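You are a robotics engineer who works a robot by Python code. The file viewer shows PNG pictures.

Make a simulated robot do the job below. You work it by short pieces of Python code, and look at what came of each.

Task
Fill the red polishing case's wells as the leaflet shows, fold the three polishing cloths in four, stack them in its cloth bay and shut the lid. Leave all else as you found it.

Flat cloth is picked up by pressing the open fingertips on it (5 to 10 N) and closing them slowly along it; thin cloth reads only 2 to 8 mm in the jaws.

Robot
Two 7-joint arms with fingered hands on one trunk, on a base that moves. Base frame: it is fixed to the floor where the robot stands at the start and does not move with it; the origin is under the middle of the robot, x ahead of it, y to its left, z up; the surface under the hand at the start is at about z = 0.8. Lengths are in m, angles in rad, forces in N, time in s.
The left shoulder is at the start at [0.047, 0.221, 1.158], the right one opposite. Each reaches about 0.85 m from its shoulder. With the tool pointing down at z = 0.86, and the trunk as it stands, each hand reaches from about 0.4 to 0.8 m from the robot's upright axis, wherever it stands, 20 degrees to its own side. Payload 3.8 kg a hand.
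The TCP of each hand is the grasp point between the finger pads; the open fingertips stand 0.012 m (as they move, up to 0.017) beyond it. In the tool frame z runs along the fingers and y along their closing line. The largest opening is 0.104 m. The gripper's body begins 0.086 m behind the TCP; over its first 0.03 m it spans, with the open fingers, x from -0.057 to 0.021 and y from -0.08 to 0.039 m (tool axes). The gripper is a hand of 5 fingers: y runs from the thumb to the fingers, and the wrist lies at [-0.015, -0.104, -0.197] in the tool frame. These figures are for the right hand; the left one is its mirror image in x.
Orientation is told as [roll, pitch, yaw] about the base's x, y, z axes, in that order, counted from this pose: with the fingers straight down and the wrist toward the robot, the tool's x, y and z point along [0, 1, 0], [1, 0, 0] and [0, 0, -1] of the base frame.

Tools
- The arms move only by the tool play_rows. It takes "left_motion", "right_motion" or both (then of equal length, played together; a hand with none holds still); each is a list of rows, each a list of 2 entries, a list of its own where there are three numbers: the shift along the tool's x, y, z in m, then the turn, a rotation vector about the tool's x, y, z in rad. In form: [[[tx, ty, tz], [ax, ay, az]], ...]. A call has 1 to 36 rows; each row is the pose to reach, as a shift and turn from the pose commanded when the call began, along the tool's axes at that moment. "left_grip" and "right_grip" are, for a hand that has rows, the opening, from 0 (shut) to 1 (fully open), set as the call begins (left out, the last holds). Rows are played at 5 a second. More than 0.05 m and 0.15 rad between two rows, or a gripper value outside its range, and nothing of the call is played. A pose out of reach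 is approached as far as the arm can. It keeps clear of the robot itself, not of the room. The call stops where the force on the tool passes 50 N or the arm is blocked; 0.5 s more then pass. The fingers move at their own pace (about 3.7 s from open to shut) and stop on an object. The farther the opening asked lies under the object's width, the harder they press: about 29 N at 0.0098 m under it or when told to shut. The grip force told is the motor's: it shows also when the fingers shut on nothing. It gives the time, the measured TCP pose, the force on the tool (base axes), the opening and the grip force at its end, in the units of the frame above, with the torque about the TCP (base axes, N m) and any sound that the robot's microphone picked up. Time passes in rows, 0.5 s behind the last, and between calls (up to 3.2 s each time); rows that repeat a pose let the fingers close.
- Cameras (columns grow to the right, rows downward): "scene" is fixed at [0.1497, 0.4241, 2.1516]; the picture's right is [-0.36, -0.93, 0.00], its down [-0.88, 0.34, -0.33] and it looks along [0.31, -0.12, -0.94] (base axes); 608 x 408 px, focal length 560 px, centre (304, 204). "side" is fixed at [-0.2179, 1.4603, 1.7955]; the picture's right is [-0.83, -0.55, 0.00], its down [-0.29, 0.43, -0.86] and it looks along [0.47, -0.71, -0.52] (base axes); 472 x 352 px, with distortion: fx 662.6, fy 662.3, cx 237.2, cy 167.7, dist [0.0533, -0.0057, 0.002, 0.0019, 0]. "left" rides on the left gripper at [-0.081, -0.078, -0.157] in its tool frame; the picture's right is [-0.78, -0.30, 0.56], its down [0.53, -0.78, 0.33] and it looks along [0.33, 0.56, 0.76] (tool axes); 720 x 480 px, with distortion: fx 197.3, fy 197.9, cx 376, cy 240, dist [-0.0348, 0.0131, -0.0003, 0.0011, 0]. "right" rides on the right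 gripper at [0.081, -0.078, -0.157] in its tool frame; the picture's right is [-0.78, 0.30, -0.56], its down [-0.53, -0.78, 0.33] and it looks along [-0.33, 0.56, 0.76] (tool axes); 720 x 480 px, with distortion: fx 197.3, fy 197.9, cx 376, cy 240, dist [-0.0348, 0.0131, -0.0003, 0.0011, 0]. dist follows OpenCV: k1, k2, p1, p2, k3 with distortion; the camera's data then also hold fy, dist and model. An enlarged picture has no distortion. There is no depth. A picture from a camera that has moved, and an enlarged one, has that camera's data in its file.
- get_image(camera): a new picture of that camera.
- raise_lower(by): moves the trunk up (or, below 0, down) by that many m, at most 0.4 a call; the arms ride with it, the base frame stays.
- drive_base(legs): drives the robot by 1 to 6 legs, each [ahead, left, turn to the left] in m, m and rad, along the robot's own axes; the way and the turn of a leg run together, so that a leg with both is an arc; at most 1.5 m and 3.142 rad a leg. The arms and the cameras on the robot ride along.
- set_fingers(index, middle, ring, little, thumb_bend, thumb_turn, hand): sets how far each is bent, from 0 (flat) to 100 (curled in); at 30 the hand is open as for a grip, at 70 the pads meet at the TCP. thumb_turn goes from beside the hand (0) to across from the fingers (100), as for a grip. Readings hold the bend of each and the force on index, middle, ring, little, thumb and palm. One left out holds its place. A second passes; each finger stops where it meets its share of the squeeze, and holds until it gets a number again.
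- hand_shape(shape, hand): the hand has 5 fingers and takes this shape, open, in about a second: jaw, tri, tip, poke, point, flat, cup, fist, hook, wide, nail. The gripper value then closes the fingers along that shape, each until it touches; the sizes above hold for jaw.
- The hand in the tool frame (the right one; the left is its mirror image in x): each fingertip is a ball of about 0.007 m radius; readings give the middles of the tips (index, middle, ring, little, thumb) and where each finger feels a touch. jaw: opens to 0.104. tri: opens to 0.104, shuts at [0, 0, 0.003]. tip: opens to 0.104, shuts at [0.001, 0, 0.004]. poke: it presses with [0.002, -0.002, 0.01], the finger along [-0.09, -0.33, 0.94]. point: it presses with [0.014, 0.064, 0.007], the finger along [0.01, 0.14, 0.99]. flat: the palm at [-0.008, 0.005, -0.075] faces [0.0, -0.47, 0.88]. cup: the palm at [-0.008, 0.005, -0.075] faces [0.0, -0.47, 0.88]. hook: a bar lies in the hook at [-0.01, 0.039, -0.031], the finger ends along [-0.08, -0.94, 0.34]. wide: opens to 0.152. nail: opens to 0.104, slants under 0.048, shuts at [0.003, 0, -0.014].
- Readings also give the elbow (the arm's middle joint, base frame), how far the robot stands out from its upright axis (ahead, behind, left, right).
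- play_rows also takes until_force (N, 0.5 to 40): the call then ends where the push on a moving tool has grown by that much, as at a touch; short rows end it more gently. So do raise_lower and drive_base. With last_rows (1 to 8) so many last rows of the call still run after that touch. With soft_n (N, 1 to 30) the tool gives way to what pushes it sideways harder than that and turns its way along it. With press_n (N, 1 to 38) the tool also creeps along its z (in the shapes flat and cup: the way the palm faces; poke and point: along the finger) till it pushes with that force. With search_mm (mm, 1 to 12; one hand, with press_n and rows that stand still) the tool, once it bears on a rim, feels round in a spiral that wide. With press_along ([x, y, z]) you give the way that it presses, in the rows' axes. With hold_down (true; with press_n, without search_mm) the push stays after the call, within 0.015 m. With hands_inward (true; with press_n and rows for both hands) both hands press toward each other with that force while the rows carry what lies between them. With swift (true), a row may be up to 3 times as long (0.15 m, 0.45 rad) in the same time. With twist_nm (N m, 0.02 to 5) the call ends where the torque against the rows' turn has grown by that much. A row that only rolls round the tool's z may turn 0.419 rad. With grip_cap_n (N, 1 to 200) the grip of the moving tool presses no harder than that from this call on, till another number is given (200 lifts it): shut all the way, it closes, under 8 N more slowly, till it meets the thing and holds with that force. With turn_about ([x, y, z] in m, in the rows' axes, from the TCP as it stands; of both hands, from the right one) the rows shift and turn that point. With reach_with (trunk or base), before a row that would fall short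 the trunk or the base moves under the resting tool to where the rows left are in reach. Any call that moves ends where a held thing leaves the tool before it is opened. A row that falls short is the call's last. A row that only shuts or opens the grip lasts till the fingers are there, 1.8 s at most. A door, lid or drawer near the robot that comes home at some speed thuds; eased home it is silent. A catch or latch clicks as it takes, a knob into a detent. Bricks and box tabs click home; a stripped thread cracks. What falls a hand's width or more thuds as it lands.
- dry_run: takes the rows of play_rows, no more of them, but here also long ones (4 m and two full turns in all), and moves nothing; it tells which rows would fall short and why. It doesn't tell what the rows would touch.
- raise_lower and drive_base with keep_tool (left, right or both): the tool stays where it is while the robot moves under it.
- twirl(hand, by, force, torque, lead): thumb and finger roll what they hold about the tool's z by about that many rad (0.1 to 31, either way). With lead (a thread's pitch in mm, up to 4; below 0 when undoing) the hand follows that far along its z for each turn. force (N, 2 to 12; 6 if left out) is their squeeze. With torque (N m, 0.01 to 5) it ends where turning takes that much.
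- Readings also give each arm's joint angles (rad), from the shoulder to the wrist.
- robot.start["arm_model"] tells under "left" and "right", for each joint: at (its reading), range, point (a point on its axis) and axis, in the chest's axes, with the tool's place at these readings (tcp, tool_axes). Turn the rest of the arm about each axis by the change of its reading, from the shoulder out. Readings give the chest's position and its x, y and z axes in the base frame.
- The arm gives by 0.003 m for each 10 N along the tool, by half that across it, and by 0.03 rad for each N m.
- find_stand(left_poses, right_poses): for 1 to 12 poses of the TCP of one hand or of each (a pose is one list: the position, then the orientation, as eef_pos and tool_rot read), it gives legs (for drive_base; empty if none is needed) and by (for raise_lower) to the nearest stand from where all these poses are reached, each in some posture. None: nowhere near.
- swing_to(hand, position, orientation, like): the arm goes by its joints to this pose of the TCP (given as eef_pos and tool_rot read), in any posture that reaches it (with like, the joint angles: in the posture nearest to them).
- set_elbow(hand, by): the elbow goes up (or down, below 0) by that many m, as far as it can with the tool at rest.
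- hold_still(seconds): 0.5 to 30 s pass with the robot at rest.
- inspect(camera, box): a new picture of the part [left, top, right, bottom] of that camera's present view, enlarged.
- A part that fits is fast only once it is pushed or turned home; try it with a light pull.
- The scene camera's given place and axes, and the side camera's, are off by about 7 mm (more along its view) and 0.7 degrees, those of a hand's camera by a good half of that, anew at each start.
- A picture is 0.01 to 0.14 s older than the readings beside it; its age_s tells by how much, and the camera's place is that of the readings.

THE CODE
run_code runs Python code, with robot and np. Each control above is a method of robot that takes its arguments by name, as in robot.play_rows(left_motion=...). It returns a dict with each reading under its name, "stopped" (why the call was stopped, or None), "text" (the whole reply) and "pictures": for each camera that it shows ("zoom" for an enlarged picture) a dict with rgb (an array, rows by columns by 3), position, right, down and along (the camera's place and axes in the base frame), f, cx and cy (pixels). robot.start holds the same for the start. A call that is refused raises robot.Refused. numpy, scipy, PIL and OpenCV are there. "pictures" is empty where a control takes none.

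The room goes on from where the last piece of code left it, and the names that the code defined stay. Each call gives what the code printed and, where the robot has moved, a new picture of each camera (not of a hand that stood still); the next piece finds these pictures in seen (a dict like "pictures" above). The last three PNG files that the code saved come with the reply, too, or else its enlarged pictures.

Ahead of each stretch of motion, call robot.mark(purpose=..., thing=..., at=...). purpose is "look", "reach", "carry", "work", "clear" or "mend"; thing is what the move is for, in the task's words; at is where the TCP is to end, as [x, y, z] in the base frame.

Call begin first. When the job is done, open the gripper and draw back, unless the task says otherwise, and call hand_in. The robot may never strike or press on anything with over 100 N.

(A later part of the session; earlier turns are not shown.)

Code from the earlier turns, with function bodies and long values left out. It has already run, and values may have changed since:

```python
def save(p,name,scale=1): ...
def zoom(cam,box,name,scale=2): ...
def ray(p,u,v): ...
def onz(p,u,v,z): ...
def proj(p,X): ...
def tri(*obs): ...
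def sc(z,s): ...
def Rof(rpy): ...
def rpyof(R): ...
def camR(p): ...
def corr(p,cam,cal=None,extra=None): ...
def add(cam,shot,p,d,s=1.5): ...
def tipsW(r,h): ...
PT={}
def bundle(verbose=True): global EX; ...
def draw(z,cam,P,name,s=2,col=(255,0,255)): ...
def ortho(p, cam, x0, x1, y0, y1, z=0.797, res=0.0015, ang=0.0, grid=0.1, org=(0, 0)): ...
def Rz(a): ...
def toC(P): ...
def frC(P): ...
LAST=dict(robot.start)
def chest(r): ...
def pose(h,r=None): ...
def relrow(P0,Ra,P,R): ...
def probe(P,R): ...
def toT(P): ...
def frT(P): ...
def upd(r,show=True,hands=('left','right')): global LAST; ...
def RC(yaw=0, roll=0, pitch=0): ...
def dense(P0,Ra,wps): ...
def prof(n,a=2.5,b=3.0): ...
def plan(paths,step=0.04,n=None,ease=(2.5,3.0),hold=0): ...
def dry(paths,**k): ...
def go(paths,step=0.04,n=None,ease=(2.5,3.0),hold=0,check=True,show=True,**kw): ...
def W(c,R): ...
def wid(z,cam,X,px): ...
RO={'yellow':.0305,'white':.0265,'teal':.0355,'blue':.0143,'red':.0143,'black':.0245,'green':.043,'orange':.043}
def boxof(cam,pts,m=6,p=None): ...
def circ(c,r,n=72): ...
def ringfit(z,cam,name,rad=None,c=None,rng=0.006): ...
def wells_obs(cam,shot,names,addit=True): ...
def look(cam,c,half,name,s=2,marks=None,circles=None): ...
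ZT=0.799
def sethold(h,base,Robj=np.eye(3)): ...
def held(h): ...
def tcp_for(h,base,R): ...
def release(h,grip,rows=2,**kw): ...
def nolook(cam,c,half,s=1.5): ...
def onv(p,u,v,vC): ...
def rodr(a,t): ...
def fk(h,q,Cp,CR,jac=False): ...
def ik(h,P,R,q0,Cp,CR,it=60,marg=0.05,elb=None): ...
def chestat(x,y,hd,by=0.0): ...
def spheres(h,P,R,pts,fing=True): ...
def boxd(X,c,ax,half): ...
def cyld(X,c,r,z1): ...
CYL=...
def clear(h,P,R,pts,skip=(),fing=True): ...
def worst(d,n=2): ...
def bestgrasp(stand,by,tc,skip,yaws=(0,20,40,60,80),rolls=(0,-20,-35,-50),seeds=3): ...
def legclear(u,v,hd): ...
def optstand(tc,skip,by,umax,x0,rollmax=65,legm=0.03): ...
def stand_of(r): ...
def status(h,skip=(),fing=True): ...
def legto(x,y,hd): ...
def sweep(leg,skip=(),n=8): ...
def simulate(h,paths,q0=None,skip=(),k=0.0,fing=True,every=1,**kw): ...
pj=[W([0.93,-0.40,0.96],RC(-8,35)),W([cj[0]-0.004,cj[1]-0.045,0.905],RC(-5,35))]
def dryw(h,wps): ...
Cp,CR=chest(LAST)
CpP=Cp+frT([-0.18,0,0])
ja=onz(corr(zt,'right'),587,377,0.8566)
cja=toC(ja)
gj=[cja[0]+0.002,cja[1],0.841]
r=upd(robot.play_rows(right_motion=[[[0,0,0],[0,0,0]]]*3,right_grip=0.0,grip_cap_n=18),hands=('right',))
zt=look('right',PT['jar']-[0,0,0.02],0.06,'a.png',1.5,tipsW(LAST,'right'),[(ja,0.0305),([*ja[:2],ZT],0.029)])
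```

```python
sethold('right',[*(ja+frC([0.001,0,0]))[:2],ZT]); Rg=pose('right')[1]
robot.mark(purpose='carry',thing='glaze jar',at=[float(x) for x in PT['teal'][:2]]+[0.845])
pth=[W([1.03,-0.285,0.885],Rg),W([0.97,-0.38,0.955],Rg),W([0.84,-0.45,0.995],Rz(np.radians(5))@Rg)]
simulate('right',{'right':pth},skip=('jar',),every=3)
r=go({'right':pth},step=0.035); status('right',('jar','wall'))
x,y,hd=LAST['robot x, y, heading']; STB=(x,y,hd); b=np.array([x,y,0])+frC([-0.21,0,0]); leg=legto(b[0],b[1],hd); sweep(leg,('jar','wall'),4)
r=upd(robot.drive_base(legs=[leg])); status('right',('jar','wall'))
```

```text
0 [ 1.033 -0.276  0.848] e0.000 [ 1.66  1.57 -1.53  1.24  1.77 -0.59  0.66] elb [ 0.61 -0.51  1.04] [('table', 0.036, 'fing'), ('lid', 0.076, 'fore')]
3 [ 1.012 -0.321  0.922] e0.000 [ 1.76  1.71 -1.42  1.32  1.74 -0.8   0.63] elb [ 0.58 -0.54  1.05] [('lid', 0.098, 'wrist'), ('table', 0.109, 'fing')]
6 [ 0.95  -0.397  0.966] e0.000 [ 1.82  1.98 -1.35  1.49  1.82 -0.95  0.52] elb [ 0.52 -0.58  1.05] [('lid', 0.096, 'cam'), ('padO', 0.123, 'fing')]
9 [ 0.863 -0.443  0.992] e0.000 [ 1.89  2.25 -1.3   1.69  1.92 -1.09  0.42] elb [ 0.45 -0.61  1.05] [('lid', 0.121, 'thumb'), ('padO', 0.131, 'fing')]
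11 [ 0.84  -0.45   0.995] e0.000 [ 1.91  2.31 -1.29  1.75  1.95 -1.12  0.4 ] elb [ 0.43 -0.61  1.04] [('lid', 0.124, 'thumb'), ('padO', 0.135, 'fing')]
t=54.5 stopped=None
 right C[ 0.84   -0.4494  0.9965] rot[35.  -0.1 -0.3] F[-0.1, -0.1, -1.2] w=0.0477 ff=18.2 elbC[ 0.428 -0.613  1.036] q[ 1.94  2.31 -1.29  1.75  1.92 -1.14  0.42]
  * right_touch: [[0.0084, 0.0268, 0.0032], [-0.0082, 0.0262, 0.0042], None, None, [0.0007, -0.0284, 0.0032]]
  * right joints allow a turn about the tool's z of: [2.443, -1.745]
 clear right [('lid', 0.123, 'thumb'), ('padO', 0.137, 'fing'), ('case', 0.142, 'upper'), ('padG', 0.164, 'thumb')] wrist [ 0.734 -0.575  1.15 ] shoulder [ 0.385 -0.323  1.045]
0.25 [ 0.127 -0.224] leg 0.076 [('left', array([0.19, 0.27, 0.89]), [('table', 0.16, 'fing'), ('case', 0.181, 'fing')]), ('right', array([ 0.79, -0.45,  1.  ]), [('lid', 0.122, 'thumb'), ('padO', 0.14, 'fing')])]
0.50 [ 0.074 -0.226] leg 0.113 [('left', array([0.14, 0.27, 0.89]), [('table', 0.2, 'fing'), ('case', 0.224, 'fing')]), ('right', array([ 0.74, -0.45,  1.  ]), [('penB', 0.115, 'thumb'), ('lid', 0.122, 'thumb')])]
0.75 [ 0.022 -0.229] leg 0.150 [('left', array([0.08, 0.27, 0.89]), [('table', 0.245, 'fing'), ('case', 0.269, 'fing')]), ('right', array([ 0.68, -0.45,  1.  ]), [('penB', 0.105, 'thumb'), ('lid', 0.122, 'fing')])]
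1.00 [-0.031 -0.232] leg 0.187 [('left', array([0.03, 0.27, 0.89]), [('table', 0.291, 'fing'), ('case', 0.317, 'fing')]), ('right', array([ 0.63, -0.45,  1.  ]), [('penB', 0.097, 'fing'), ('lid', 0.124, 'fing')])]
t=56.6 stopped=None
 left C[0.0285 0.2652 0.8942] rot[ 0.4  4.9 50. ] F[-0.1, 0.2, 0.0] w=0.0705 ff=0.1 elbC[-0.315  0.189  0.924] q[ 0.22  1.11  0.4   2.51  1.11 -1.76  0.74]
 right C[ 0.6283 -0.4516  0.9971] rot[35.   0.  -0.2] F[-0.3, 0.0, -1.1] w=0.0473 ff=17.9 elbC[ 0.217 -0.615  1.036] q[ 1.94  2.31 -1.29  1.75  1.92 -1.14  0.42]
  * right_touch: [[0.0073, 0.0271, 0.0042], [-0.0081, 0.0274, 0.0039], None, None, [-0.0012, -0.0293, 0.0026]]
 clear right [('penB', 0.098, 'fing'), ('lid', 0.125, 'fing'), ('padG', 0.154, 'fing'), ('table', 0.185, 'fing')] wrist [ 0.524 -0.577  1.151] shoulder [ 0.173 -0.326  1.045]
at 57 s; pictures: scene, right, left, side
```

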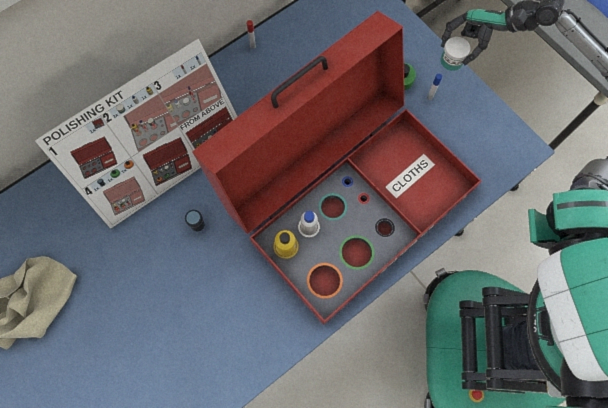

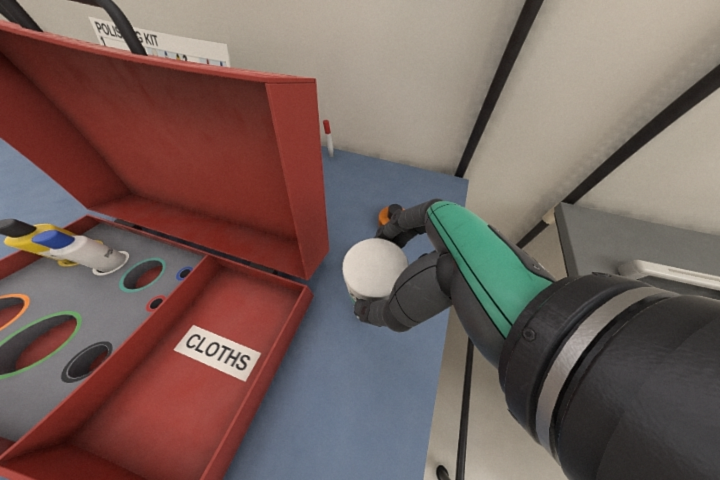

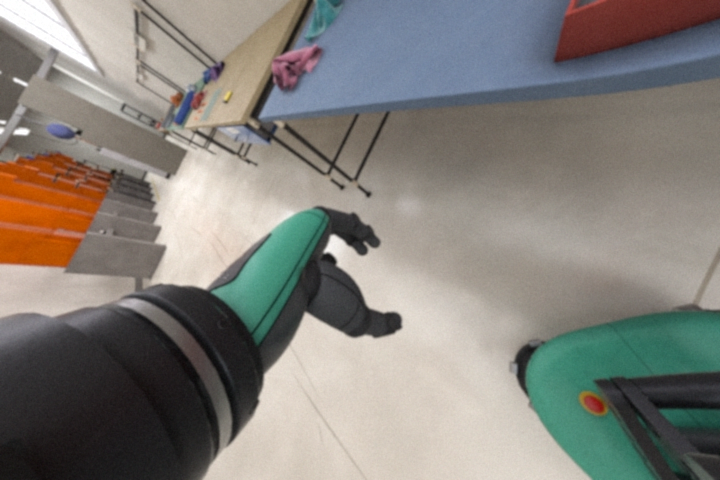

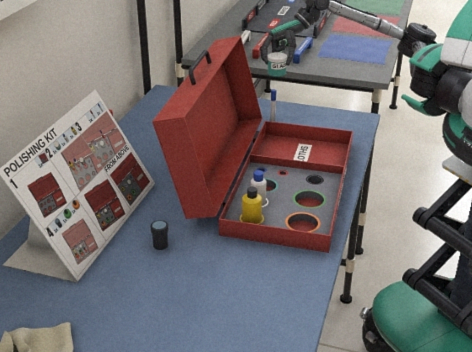

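```python
Rg=pose('right')[1]
tgt=tcp_for('right',[*PT['teal'][:2],0.8245+0.006],Rz(np.radians(3))@Rg); c=toC(tgt[0]); print(c)
pth=[W([0.565,-0.33,0.975],Rz(np.radians(6))@Rg),W([0.555,-0.12,0.935],Rz(np.radians(6))@Rg),W([c[0],c[1]-0.008,0.90],tgt[1]),tgt]
simulate('right',{'right':pth},skip=('jar',),every=2)
r=go({'right':pth},step=0.04,hold=1,ease=(2.5,4)); status('right',('jar','wall'))
wells_obs('right','r4',['green','orange'],addit=False)
B,_=held('right'); print(toC(B))
za_=look('right',B+[0,0,0.02],0.06,'a.png',1.5,None,[(PT['teal'],RO['teal']),(B,0.0285),(B+[0,0,0.0576],0.0305)]);
zb_=look('scene',B+[0,0,0.02],0.07,'b.png',2,None,[(PT['teal'],RO['teal']),(B,0.0285),(B+[0,0,0.0576],0.0305)]);
zc_=look('side',B+[0,0,0.02],0.07,'c.png',2,None,[(PT['teal'],RO['teal']),(B,0.0285),(B+[0,0,0.0576],0.0305)]);
```

```text
[ 0.57   -0.0077  0.8723]
0 [ 0.624 -0.446  0.996] e0.000 [ 1.94  2.32 -1.3   1.78  1.92 -1.13  0.43] elb [ 0.21 -0.62  1.04] [('penB', 0.094, 'fing'), ('lid', 0.12, 'fing')]
2 [ 0.59  -0.397  0.987] e0.000 [ 1.94  2.39 -1.31  1.99  1.9  -1.08  0.53] elb [ 0.19 -0.62  1.03] [('penB', 0.07, 'fing'), ('lid', 0.083, 'fing')]
4 [ 0.565 -0.329  0.975] e0.000 [ 1.91  2.38 -1.33  2.18  1.83 -0.99  0.69] elb [ 0.2  -0.62  1.04] [('lid', 0.055, 'fing'), ('penB', 0.074, 'fing')]
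6 [ 0.559 -0.255  0.962] e0.000 [ 1.82  2.26 -1.32  2.3   1.64 -0.89  0.98] elb [ 0.23 -0.61  1.05] [('lid', 0.054, 'fing'), ('case', 0.102, 'fing')]
8 [ 0.556 -0.182  0.949] e0.000 [ 1.74  2.05 -1.3   2.34  1.39 -0.87  1.32] elb [ 0.29 -0.59  1.06] [('lid', 0.054, 'fing'), ('case', 0.088, 'fing')]
10 [ 0.555 -0.109  0.932] e0.000 [ 1.68  1.79 -1.29  2.32  1.15 -0.95  1.6 ] elb [ 0.36 -0.55  1.06] [('lid', 0.051, 'fing'), ('case', 0.072, 'fing')]
12 [ 0.567 -0.038  0.914] e0.000 [ 1.65  1.5  -1.31  2.2   0.95 -1.05  1.79] elb [ 0.41 -0.49  1.04] [('lid', 0.036, 'fing'), ('case', 0.054, 'fing')]
14 [ 0.57  -0.009  0.878] e0.000 [ 1.6   1.39 -1.36  2.13  0.81 -1.04  1.89] elb [ 0.43 -0.47  1.03] [('case', 0.018, 'fing'), ('lid', 0.025, 'fing')]
15 [ 0.57  -0.008  0.872] e0.000 [ 1.59  1.38 -1.36  2.13  0.8  -1.03  1.91] elb [ 0.43 -0.46  1.03] [('case', 0.012, 'fing'), ('lid', 0.023, 'fing')]
t=60.6 stopped=None
 right C[ 0.5701 -0.0079  0.8716] rot[35.1  0.3  2.9] F[-0.2, 0.0, -0.9] w=0.0473 ff=18.2 elbC[ 0.431 -0.465  1.029] q[ 1.57  1.38 -1.35  2.13  0.8  -1.03  1.9 ]
  * right_touch: [[0.0076, 0.0269, 0.0043], [-0.0079, 0.0267, 0.0046], None, None, [-0.001, -0.0291, 0.0013]]
  * right joints allow a turn about the tool's z of: [1.745, -0.698]
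 clear right [('case', 0.011, 'fing'), ('lid', 0.022, 'fing'), ('table', 0.059, 'fing'), ('bw', 0.068, 'fing')] wrist [ 0.473 -0.139  1.025] shoulder [ 0.174 -0.325  1.045]
right green [-0.811   1.8932  0.    ] r=0.0425 s=49 frac=0.88
right orange [-1.1933  2.2619  0.    ] r=0.0426 s=121 frac=1.00
[ 0.5685 -0.0085  0.8298]
at 61 s; pictures: scene, right, side, a.png, b.png, c.png
```

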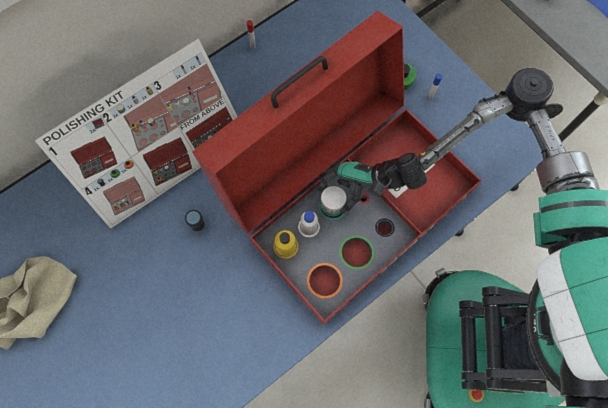

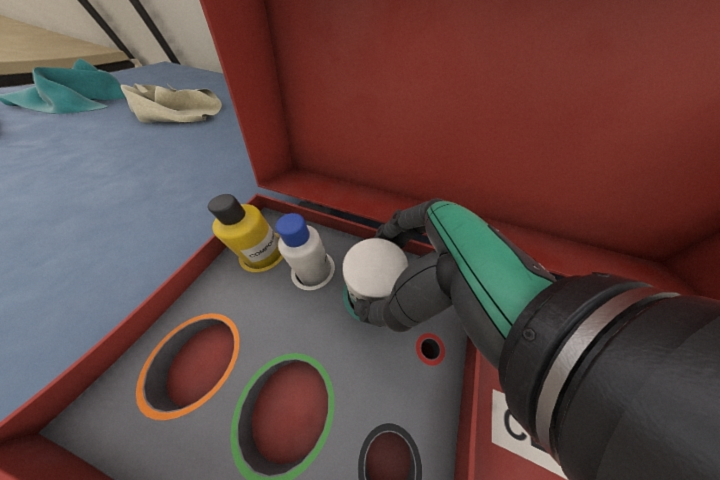

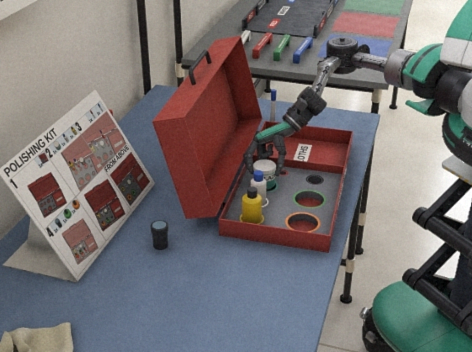

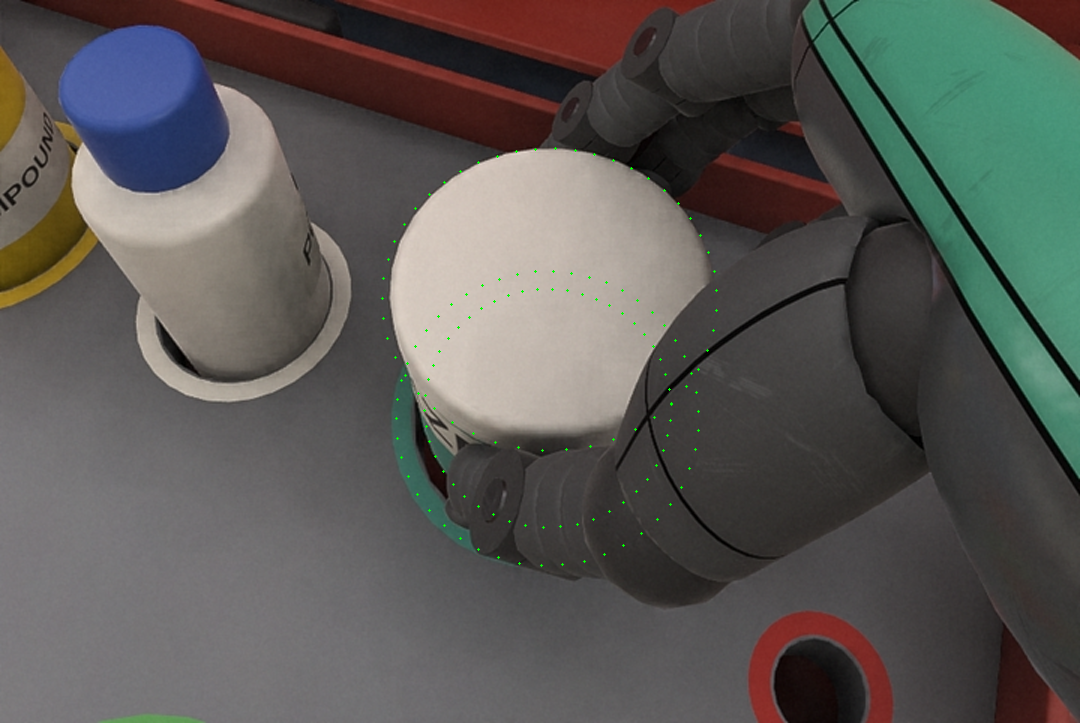

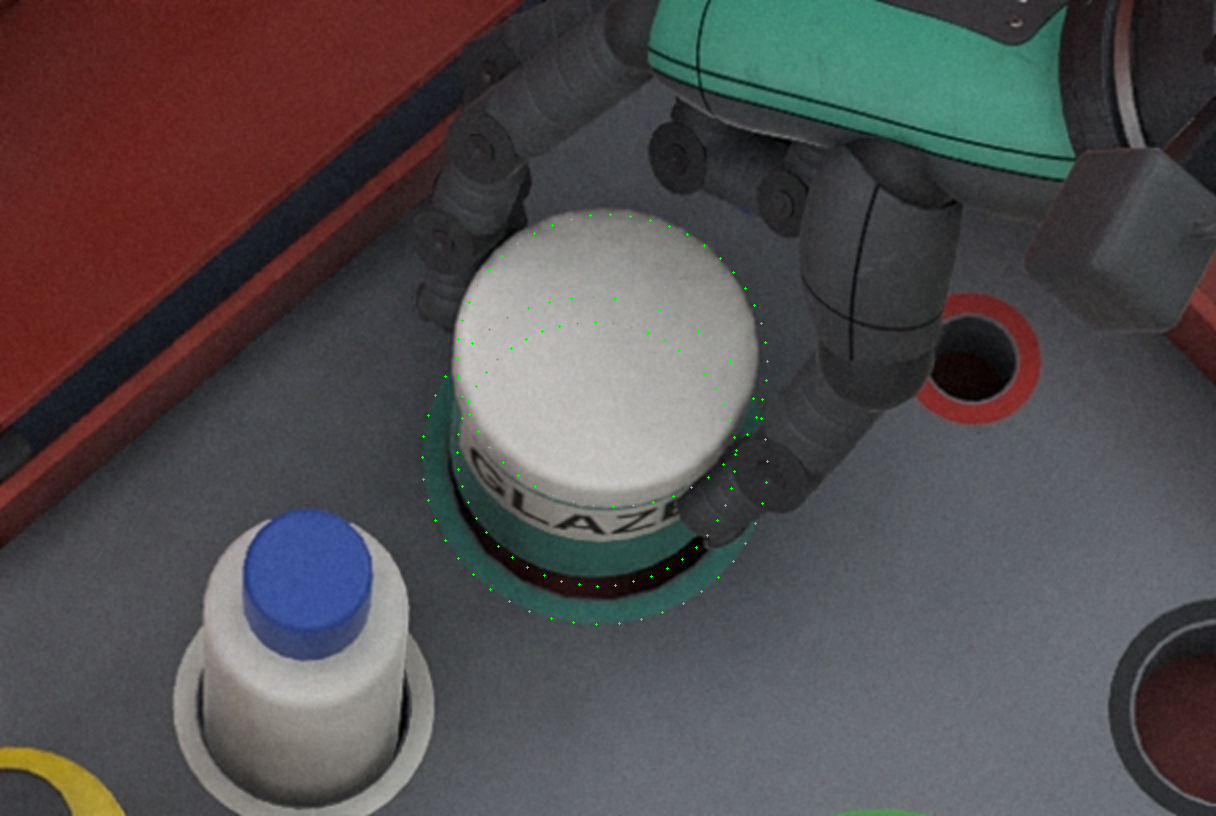

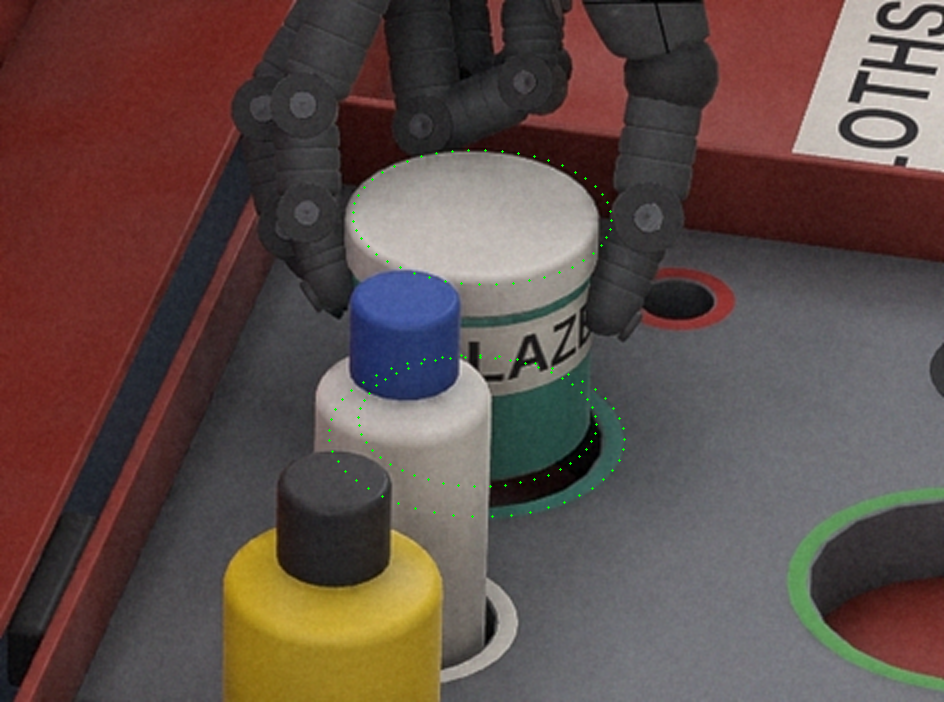

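```python
Pn,Rn=pose('right'); cn=toC(Pn)+[-0.001,0.0007,0]
r=go({'right':[W([cn[0],cn[1],0.869],Rn),W([cn[0],cn[1],0.838],Rn)]},step=0.005,ease=(2,1),until_force=3.5)
print(toC(held('right')[0]))
```

```text
t=63.0 stopped=stopped in row 9 (right hand): the force on the tool changed by as much as was asked; the commanded pose now lies on the row's line, as far along as the tool got
 right C[ 0.569  -0.0078  0.845 ] rot[35.1  0.2  2.9] F[0.0, 0.2, 0.3] w=0.0471 ff=17.6 elbC[ 0.431 -0.465  1.023] q[ 1.51  1.38 -1.37  2.13  0.72 -0.99  1.95]
  * right_touch: [[0.0074, 0.0271, 0.0047], [-0.0087, 0.0265, 0.0038], None, None, [-0.0007, -0.0284, 0.0022]]
  * right joints allow a turn about the tool's z of: [1.745, -0.873]
  * stopped in row 9 (right hand): the force on the tool changed by as much as was asked; the commanded pose now lies on the row's line, as far along as the tool got
[ 0.5675 -0.0084  0.8032]
at 63 s; pictures: scene, right, side
```

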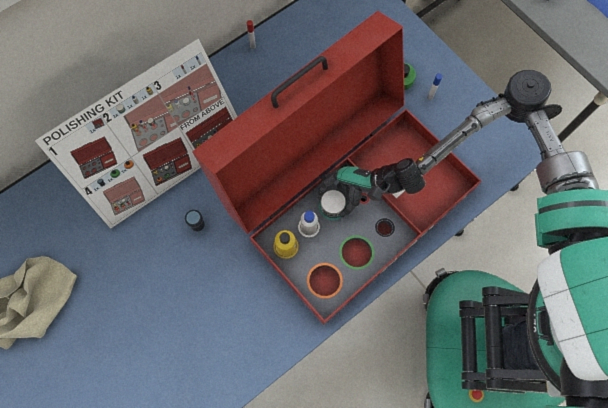

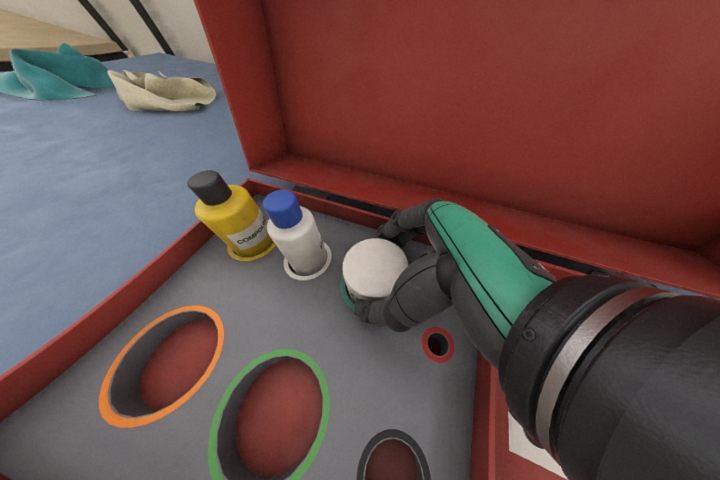

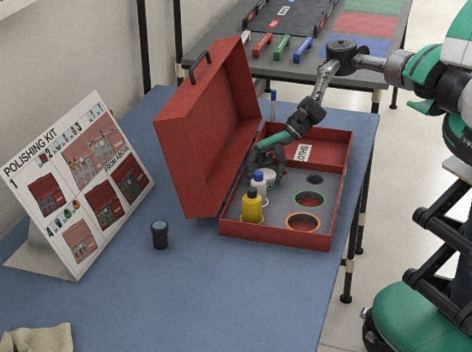

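```python
CYL['jar']=((0.57,-0.008),0.031,0.861)
robot.mark(purpose='clear',thing='glaze jar',at=[float(x) for x in frC([0.56,-0.03,0.92])])
r=release('right',0.72,1)
cb=toC(PT['penB']); Rb=RC(10,12)
robot.mark(purpose='reach',thing='blue pen',at=[float(x) for x in PT['penB'][:2]]+[0.897])
pth=[W([cn[0],cn[1]-0.008,0.885],Rn),W([0.555,-0.12,0.94],RC(8,28)),W([0.565,-0.34,0.965],RC(10,18)),W([cb[0]-0.004,cb[1]-0.004,0.945],Rb),W([cb[0],cb[1],0.925],Rb)]
q=simulate('right',{'right':pth},skip=('penB',),every=3)
r=go({'right':pth[:2]},step=0.04,ease=(2.5,0.5)) if False else go({'right':pth},step=0.04,ease=(2.5,4)); status('right',('penB','wall'))
zt=look('right',PT['penB']-[0,0,0.05],0.07,'a.png',1.5,tipsW(LAST,'right'),[(PT['penB'],0.0085),([*PT['penB'][:2],ZT],0.0077)]);
```

```text
t=64.7 stopped=None
 right C[ 0.5687 -0.0077  0.845 ] rot[35.1  0.3  2.9] F[-0.6, -0.2, 0.3] w=0.0750 ff=0.1 elbC[ 0.431 -0.465  1.023] q[ 1.51  1.38 -1.37  2.13  0.72 -0.99  1.95]
  * left_mean force: [-0.14, 0.03, 0.08]
  * right_mean force: [-0.21, -0.04, 0.43]
  * right_touch: [None, [-0.01, 0.0626, -0.0145], None, None, None]
  * right joints allow a turn about the tool's z of: [1.745, -0.873]
0 [ 0.569 -0.008  0.853] e0.000 [ 1.52  1.38 -1.36  2.13  0.75 -1.    1.94] elb [ 0.43 -0.47  1.03] [('case', -0.008, 'fing'), ('jar', -0.001, 'fing')]
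3 [ 0.56  -0.069  0.925] e0.000 [ 1.66  1.59 -1.25  2.24  1.07 -1.09  1.65] elb [ 0.4  -0.51  1.05] [('lid', 0.045, 'fing'), ('case', 0.068, 'fing')]
6 [ 0.556 -0.184  0.951] e0.000 [ 1.72  1.96 -1.2   2.31  1.39 -1.07  1.24] elb [ 0.32 -0.58  1.07] [('lid', 0.056, 'fing'), ('case', 0.1, 'fing')]
9 [ 0.561 -0.301  0.964] e0.000 [ 1.79  2.25 -1.21  2.25  1.63 -1.1   0.8 ] elb [ 0.23 -0.61  1.06] [('lid', 0.054, 'fing'), ('case', 0.117, 'fing')]
12 [ 0.602 -0.408  0.958] e0.000 [ 1.81  2.31 -1.26  2.    1.7  -1.14  0.41] elb [ 0.22 -0.62  1.06] [('lid', 0.069, 'fing'), ('padG', 0.126, 'fing')]
15 [ 0.631 -0.427  0.925] e0.000 [ 1.8   2.25 -1.35  1.9   1.66 -1.06  0.34] elb [ 0.23 -0.61  1.06] [('lid', 0.078, 'fing'), ('padG', 0.088, 'fing')]
t=68.7 stopped=None
 right C[ 0.6308 -0.4275  0.9257] rot[12.  -0.4 10. ] F[0.0, 0.1, 0.3] w=0.0754 ff=0.0 elbC[ 0.231 -0.613  1.058] q[ 1.8   2.26 -1.35  1.91  1.66 -1.05  0.34]
  * right joints allow a turn about the tool's z of: [3.142, -1.92]
 clear right [('lid', 0.079, 'fing'), ('padG', 0.09, 'fing'), ('table', 0.133, 'fing'), ('case', 0.135, 'fing')] wrist [ 0.536 -0.501  1.115] shoulder [ 0.174 -0.326  1.045]
at 69 s; pictures: scene, right, side, a.png
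```

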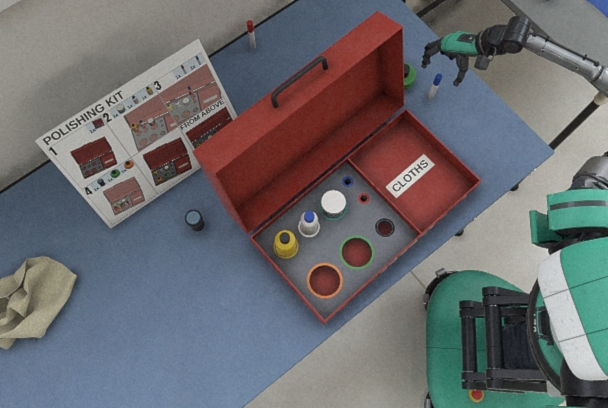

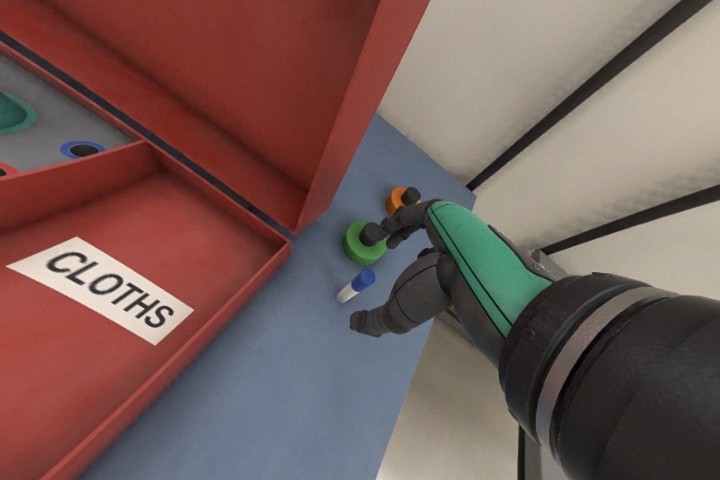

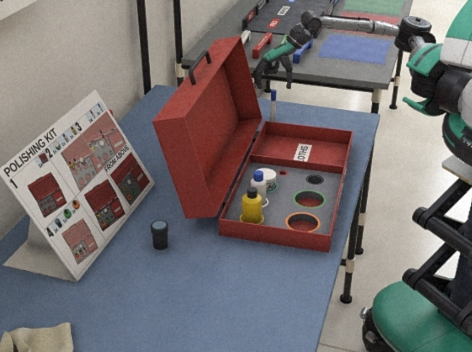

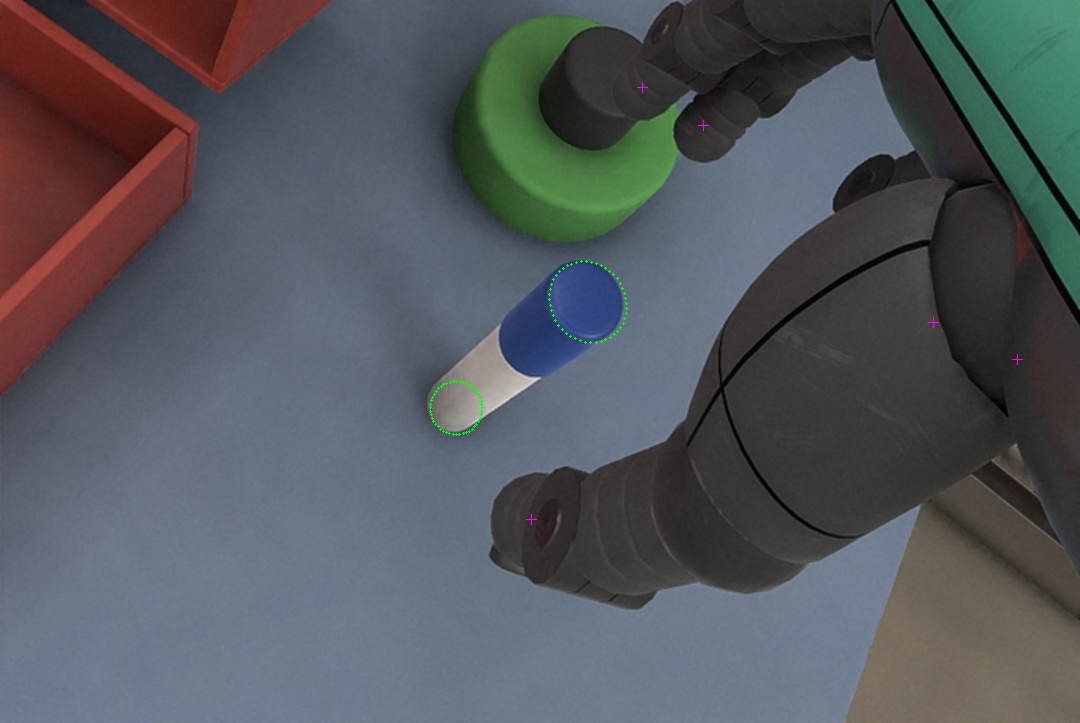

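```python
gb=[cb[0]+0.0008,cb[1]-0.0008,0.896]
r=go({'right':[W(gb,Rb)]},step=0.009,right_grip=0.3,hold=1)
zt=look('right',PT['penB']-[0,0,0.04],0.06,'a.png',1.5,tipsW(LAST,'right'),[(PT['penB'],0.0085),([*PT['penB'][:2],ZT],0.0077)]);
r=upd(robot.play_rows(right_motion=[[[0,0,0],[0,0,0]]]*2,right_grip=0.0,grip_cap_n=7.5),hands=('right',)); print(r['right_finger forces'],r['right_fingertips'])
zt=look('right',PT['penB']-[0,0,0.04],0.06,'b.png',1.5,tipsW(LAST,'right'),[(PT['penB'],0.0085),([*PT['penB'][:2],ZT],0.0077)]);
look('scene',PT['penB']-[0,0,0.05],0.07,'c.png',2,tipsW(LAST,'right'),[(PT['penB'],0.0085),([*PT['penB'][:2],ZT],0.0077)]);
```

```text
t=70.6 stopped=None
 right C[ 0.6321 -0.4271  0.8959] rot[11.7  0.  10. ] F[-0.1, 0.3, 0.4] w=0.0315 ff=0.0 elbC[ 0.232 -0.613  1.054] q[ 1.81  2.26 -1.44  1.92  1.62 -0.99  0.34]
  * right joints allow a turn about the tool's z of: [3.142, -1.92]
t=73.1 stopped=None
 right C[ 0.632  -0.4274  0.8958] rot[11.7  0.  10. ] F[0.0, 0.2, 0.9] w=0.0087 ff=5.8 elbC[ 0.232 -0.613  1.054] q[ 1.81  2.26 -1.44  1.92  1.62 -0.99  0.34]
  * left_mean force: [-0.1, 0.2, 0.13]
  * right_mean force: [-0.13, 0.24, 0.55]
  * right_touch: [[0.007, 0.0068, 0.0033], [-0.0049, 0.0049, 0.0054], None, None, [0.0028, -0.0088, 0.0028]]
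  * right joints allow a turn about the tool's z of: [3.142, -1.92]
[4.1, 1.7, 0.0, 0.0, 5.4, 0.1] [[0.0088, 0.0114, 0.0049], [-0.0089, 0.0082, 0.0027], [-0.0246, -0.0061, -0.064], [-0.0368, -0.006, -0.0687], [0.0002, -0.0155, 0.0033]]
at 73 s; pictures: scene, right, side, a.png, b.png, c.png
```

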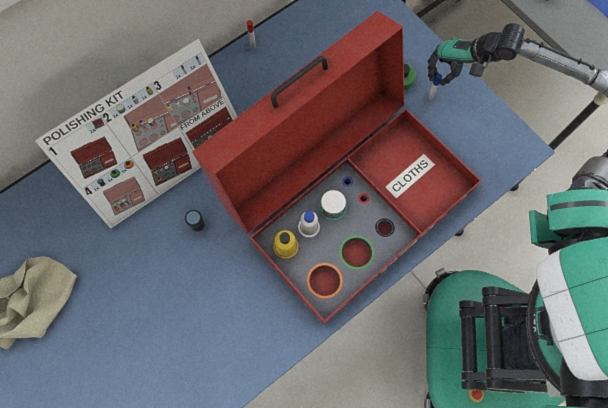

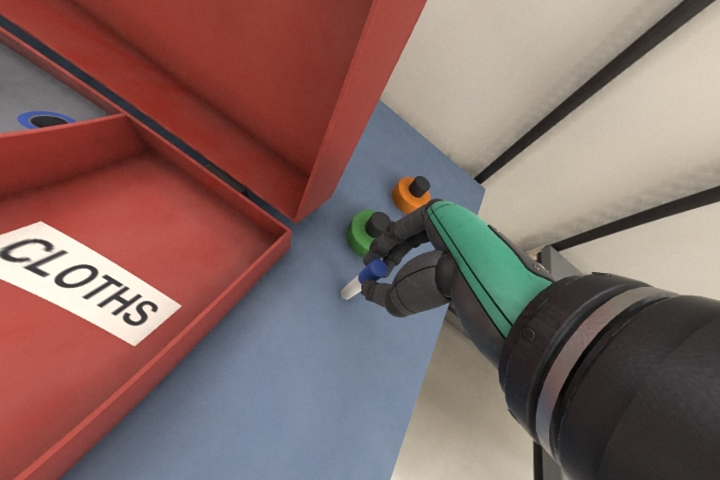

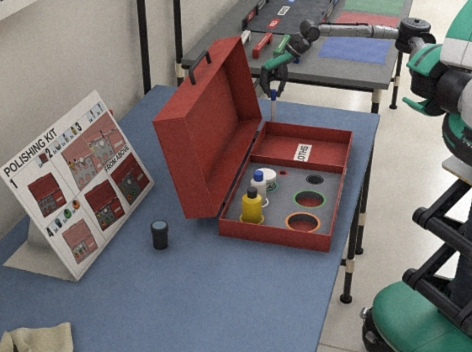

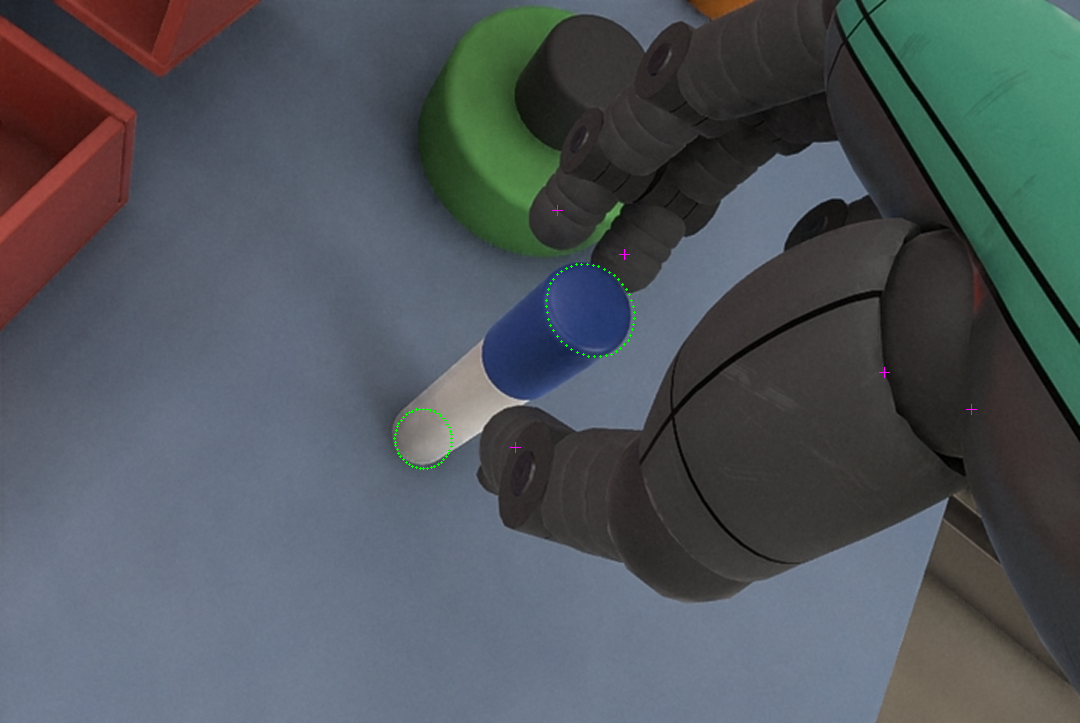

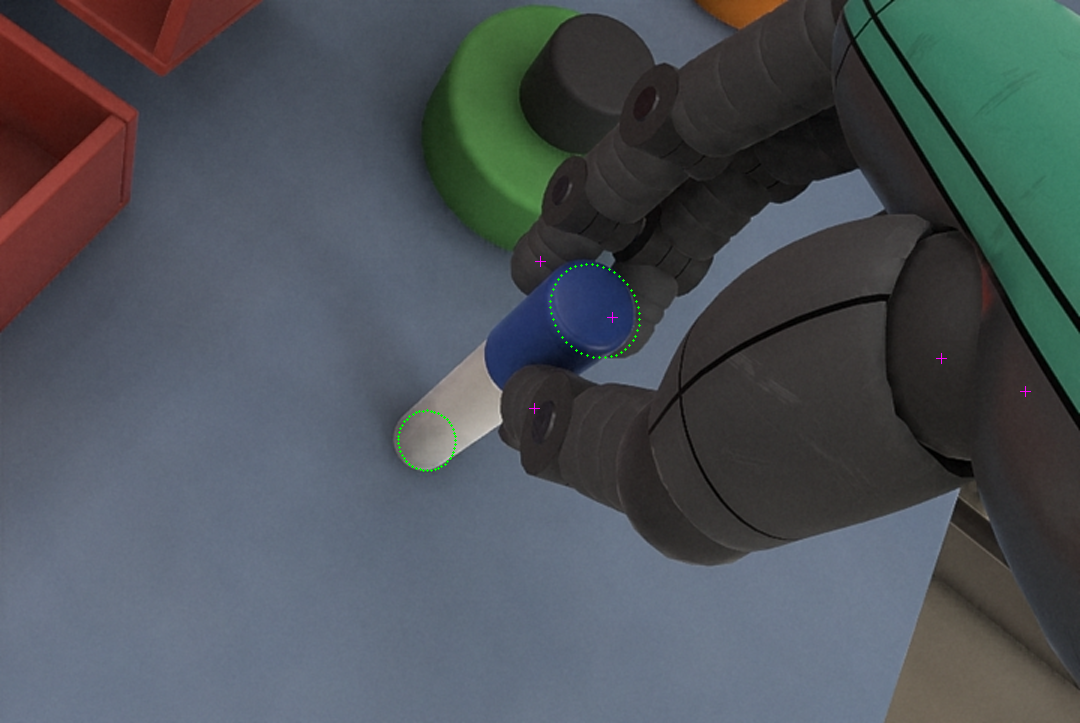

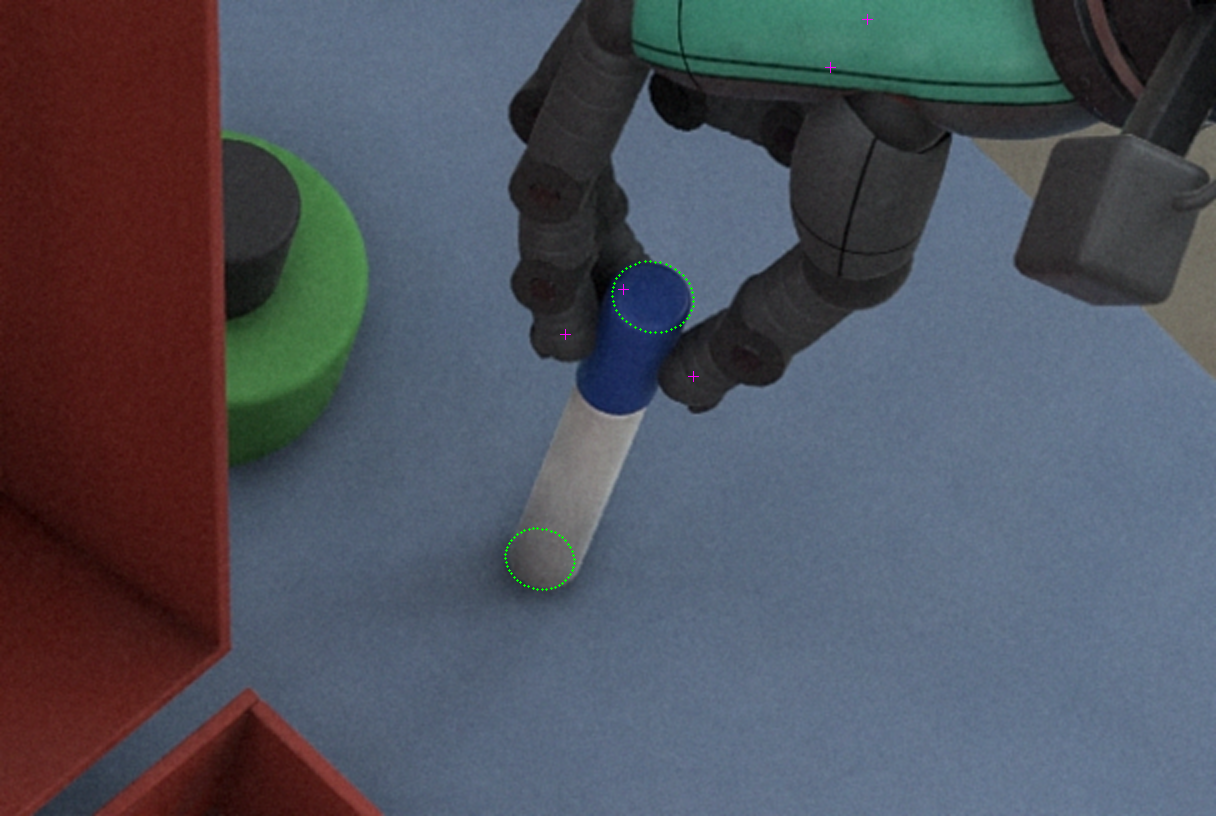

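```python
sethold('right',[*PT['penB'][:2],ZT]); Rg=pose('right')[1]
tgt=tcp_for('right',[*PT['blue'][:2],0.8245+0.005],Rg); c=toC(tgt[0]); print(c)
robot.mark(purpose='carry',thing='blue pen',at=[float(x) for x in tgt[0]-[0,0,0.027]])
pth=[W([0.628,-0.424,0.93],Rg),W([0.595,-0.37,0.972],Rg),W([0.585,-0.17,0.972],Rg),W([c[0],c[1]-0.004,0.952],Rg),tgt]
simulate('right',{'right':pth},skip=('penB',),every=3)
r=go({'right':pth},step=0.035,hold=1,ease=(2.5,4)); status('right',('penB','wall'))
wells_obs('right','r5',['red'],addit=False)
def penviews(well,cams=('right','scene','side')):
    B,Ro=held('right'); print(toC(B-PT[well])); out=[]
    for cam,nm in zip(cams,('a.png','b.png','c.png')):
        out.append(look(cam,B+[0,0,0.03],0.055,nm,1.5 if cam=='right' else 2,None,[(PT[well],RO[well]),(B,0.0078),(B+Ro[:,2]*0.109,0.0085)]))
    return out
Zv=penviews('blue')
```

```text
[ 0.5945 -0.0824  0.9263]
0 [ 0.632 -0.427  0.903] e0.000 [ 1.81  2.26 -1.42  1.91  1.63 -1.01  0.34] elb [ 0.23 -0.61  1.05] [('padG', 0.067, 'fing'), ('lid', 0.078, 'fing')]
3 [ 0.597 -0.378  0.971] e0.000 [ 1.78  2.25 -1.19  2.06  1.64 -1.19  0.53] elb [ 0.23 -0.61  1.07] [('lid', 0.047, 'fing'), ('padG', 0.14, 'fing')]
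6 [ 0.587 -0.264  0.972] e0.000 [ 1.68  2.01 -1.07  2.18  1.47 -1.25  0.92] elb [ 0.3  -0.59  1.07] [('lid', 0.033, 'fing'), ('case', 0.131, 'fing')]
9 [ 0.586 -0.151  0.971] e0.000 [ 1.61  1.61 -0.97  2.13  1.26 -1.44  1.19] elb [ 0.39 -0.52  1.06] [('lid', 0.034, 'fing'), ('case', 0.13, 'fing')]
12 [ 0.594 -0.083  0.933] e0.000 [ 1.55  1.37 -1.02  2.04  1.08 -1.45  1.3 ] elb [ 0.43 -0.46  1.04] [('lid', 0.016, 'fing'), ('case', 0.092, 'fing')]
13 [ 0.594 -0.082  0.926] e0.000 [ 1.54  1.38 -1.03  2.04  1.07 -1.44  1.3 ] elb [ 0.43 -0.47  1.03] [('lid', 0.014, 'fing'), ('case', 0.085, 'fing')]
t=76.9 stopped=None
 right C[ 0.5956 -0.0821  0.9269] rot[11.8  0.  10. ] F[-0.1, 0.1, -0.1] w=0.0084 ff=7.2 elbC[ 0.431 -0.465  1.036] q[ 1.53  1.38 -1.02  2.04  1.07 -1.43  1.3 ]
  * right_touch: [[0.0069, 0.0065, 0.0042], [-0.0049, 0.0054, 0.0049], None, None, [0.0006, -0.009, 0.0034]]
  * right joints allow a turn about the tool's z of: [2.094, -3.665]
 clear right [('lid', 0.014, 'fing'), ('case', 0.086, 'fing'), ('jar', 0.099, 'thumb'), ('table', 0.134, 'fing')] wrist [ 0.502 -0.155  1.117] shoulder [ 0.174 -0.325  1.045]
right red [-1.2543  0.7065  0.    ] r=0.0144 s=95 frac=1.00
[0.0012 0.0005 0.0045]
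at 77 s; pictures: scene, right, side, a.png, b.png, c.png
```

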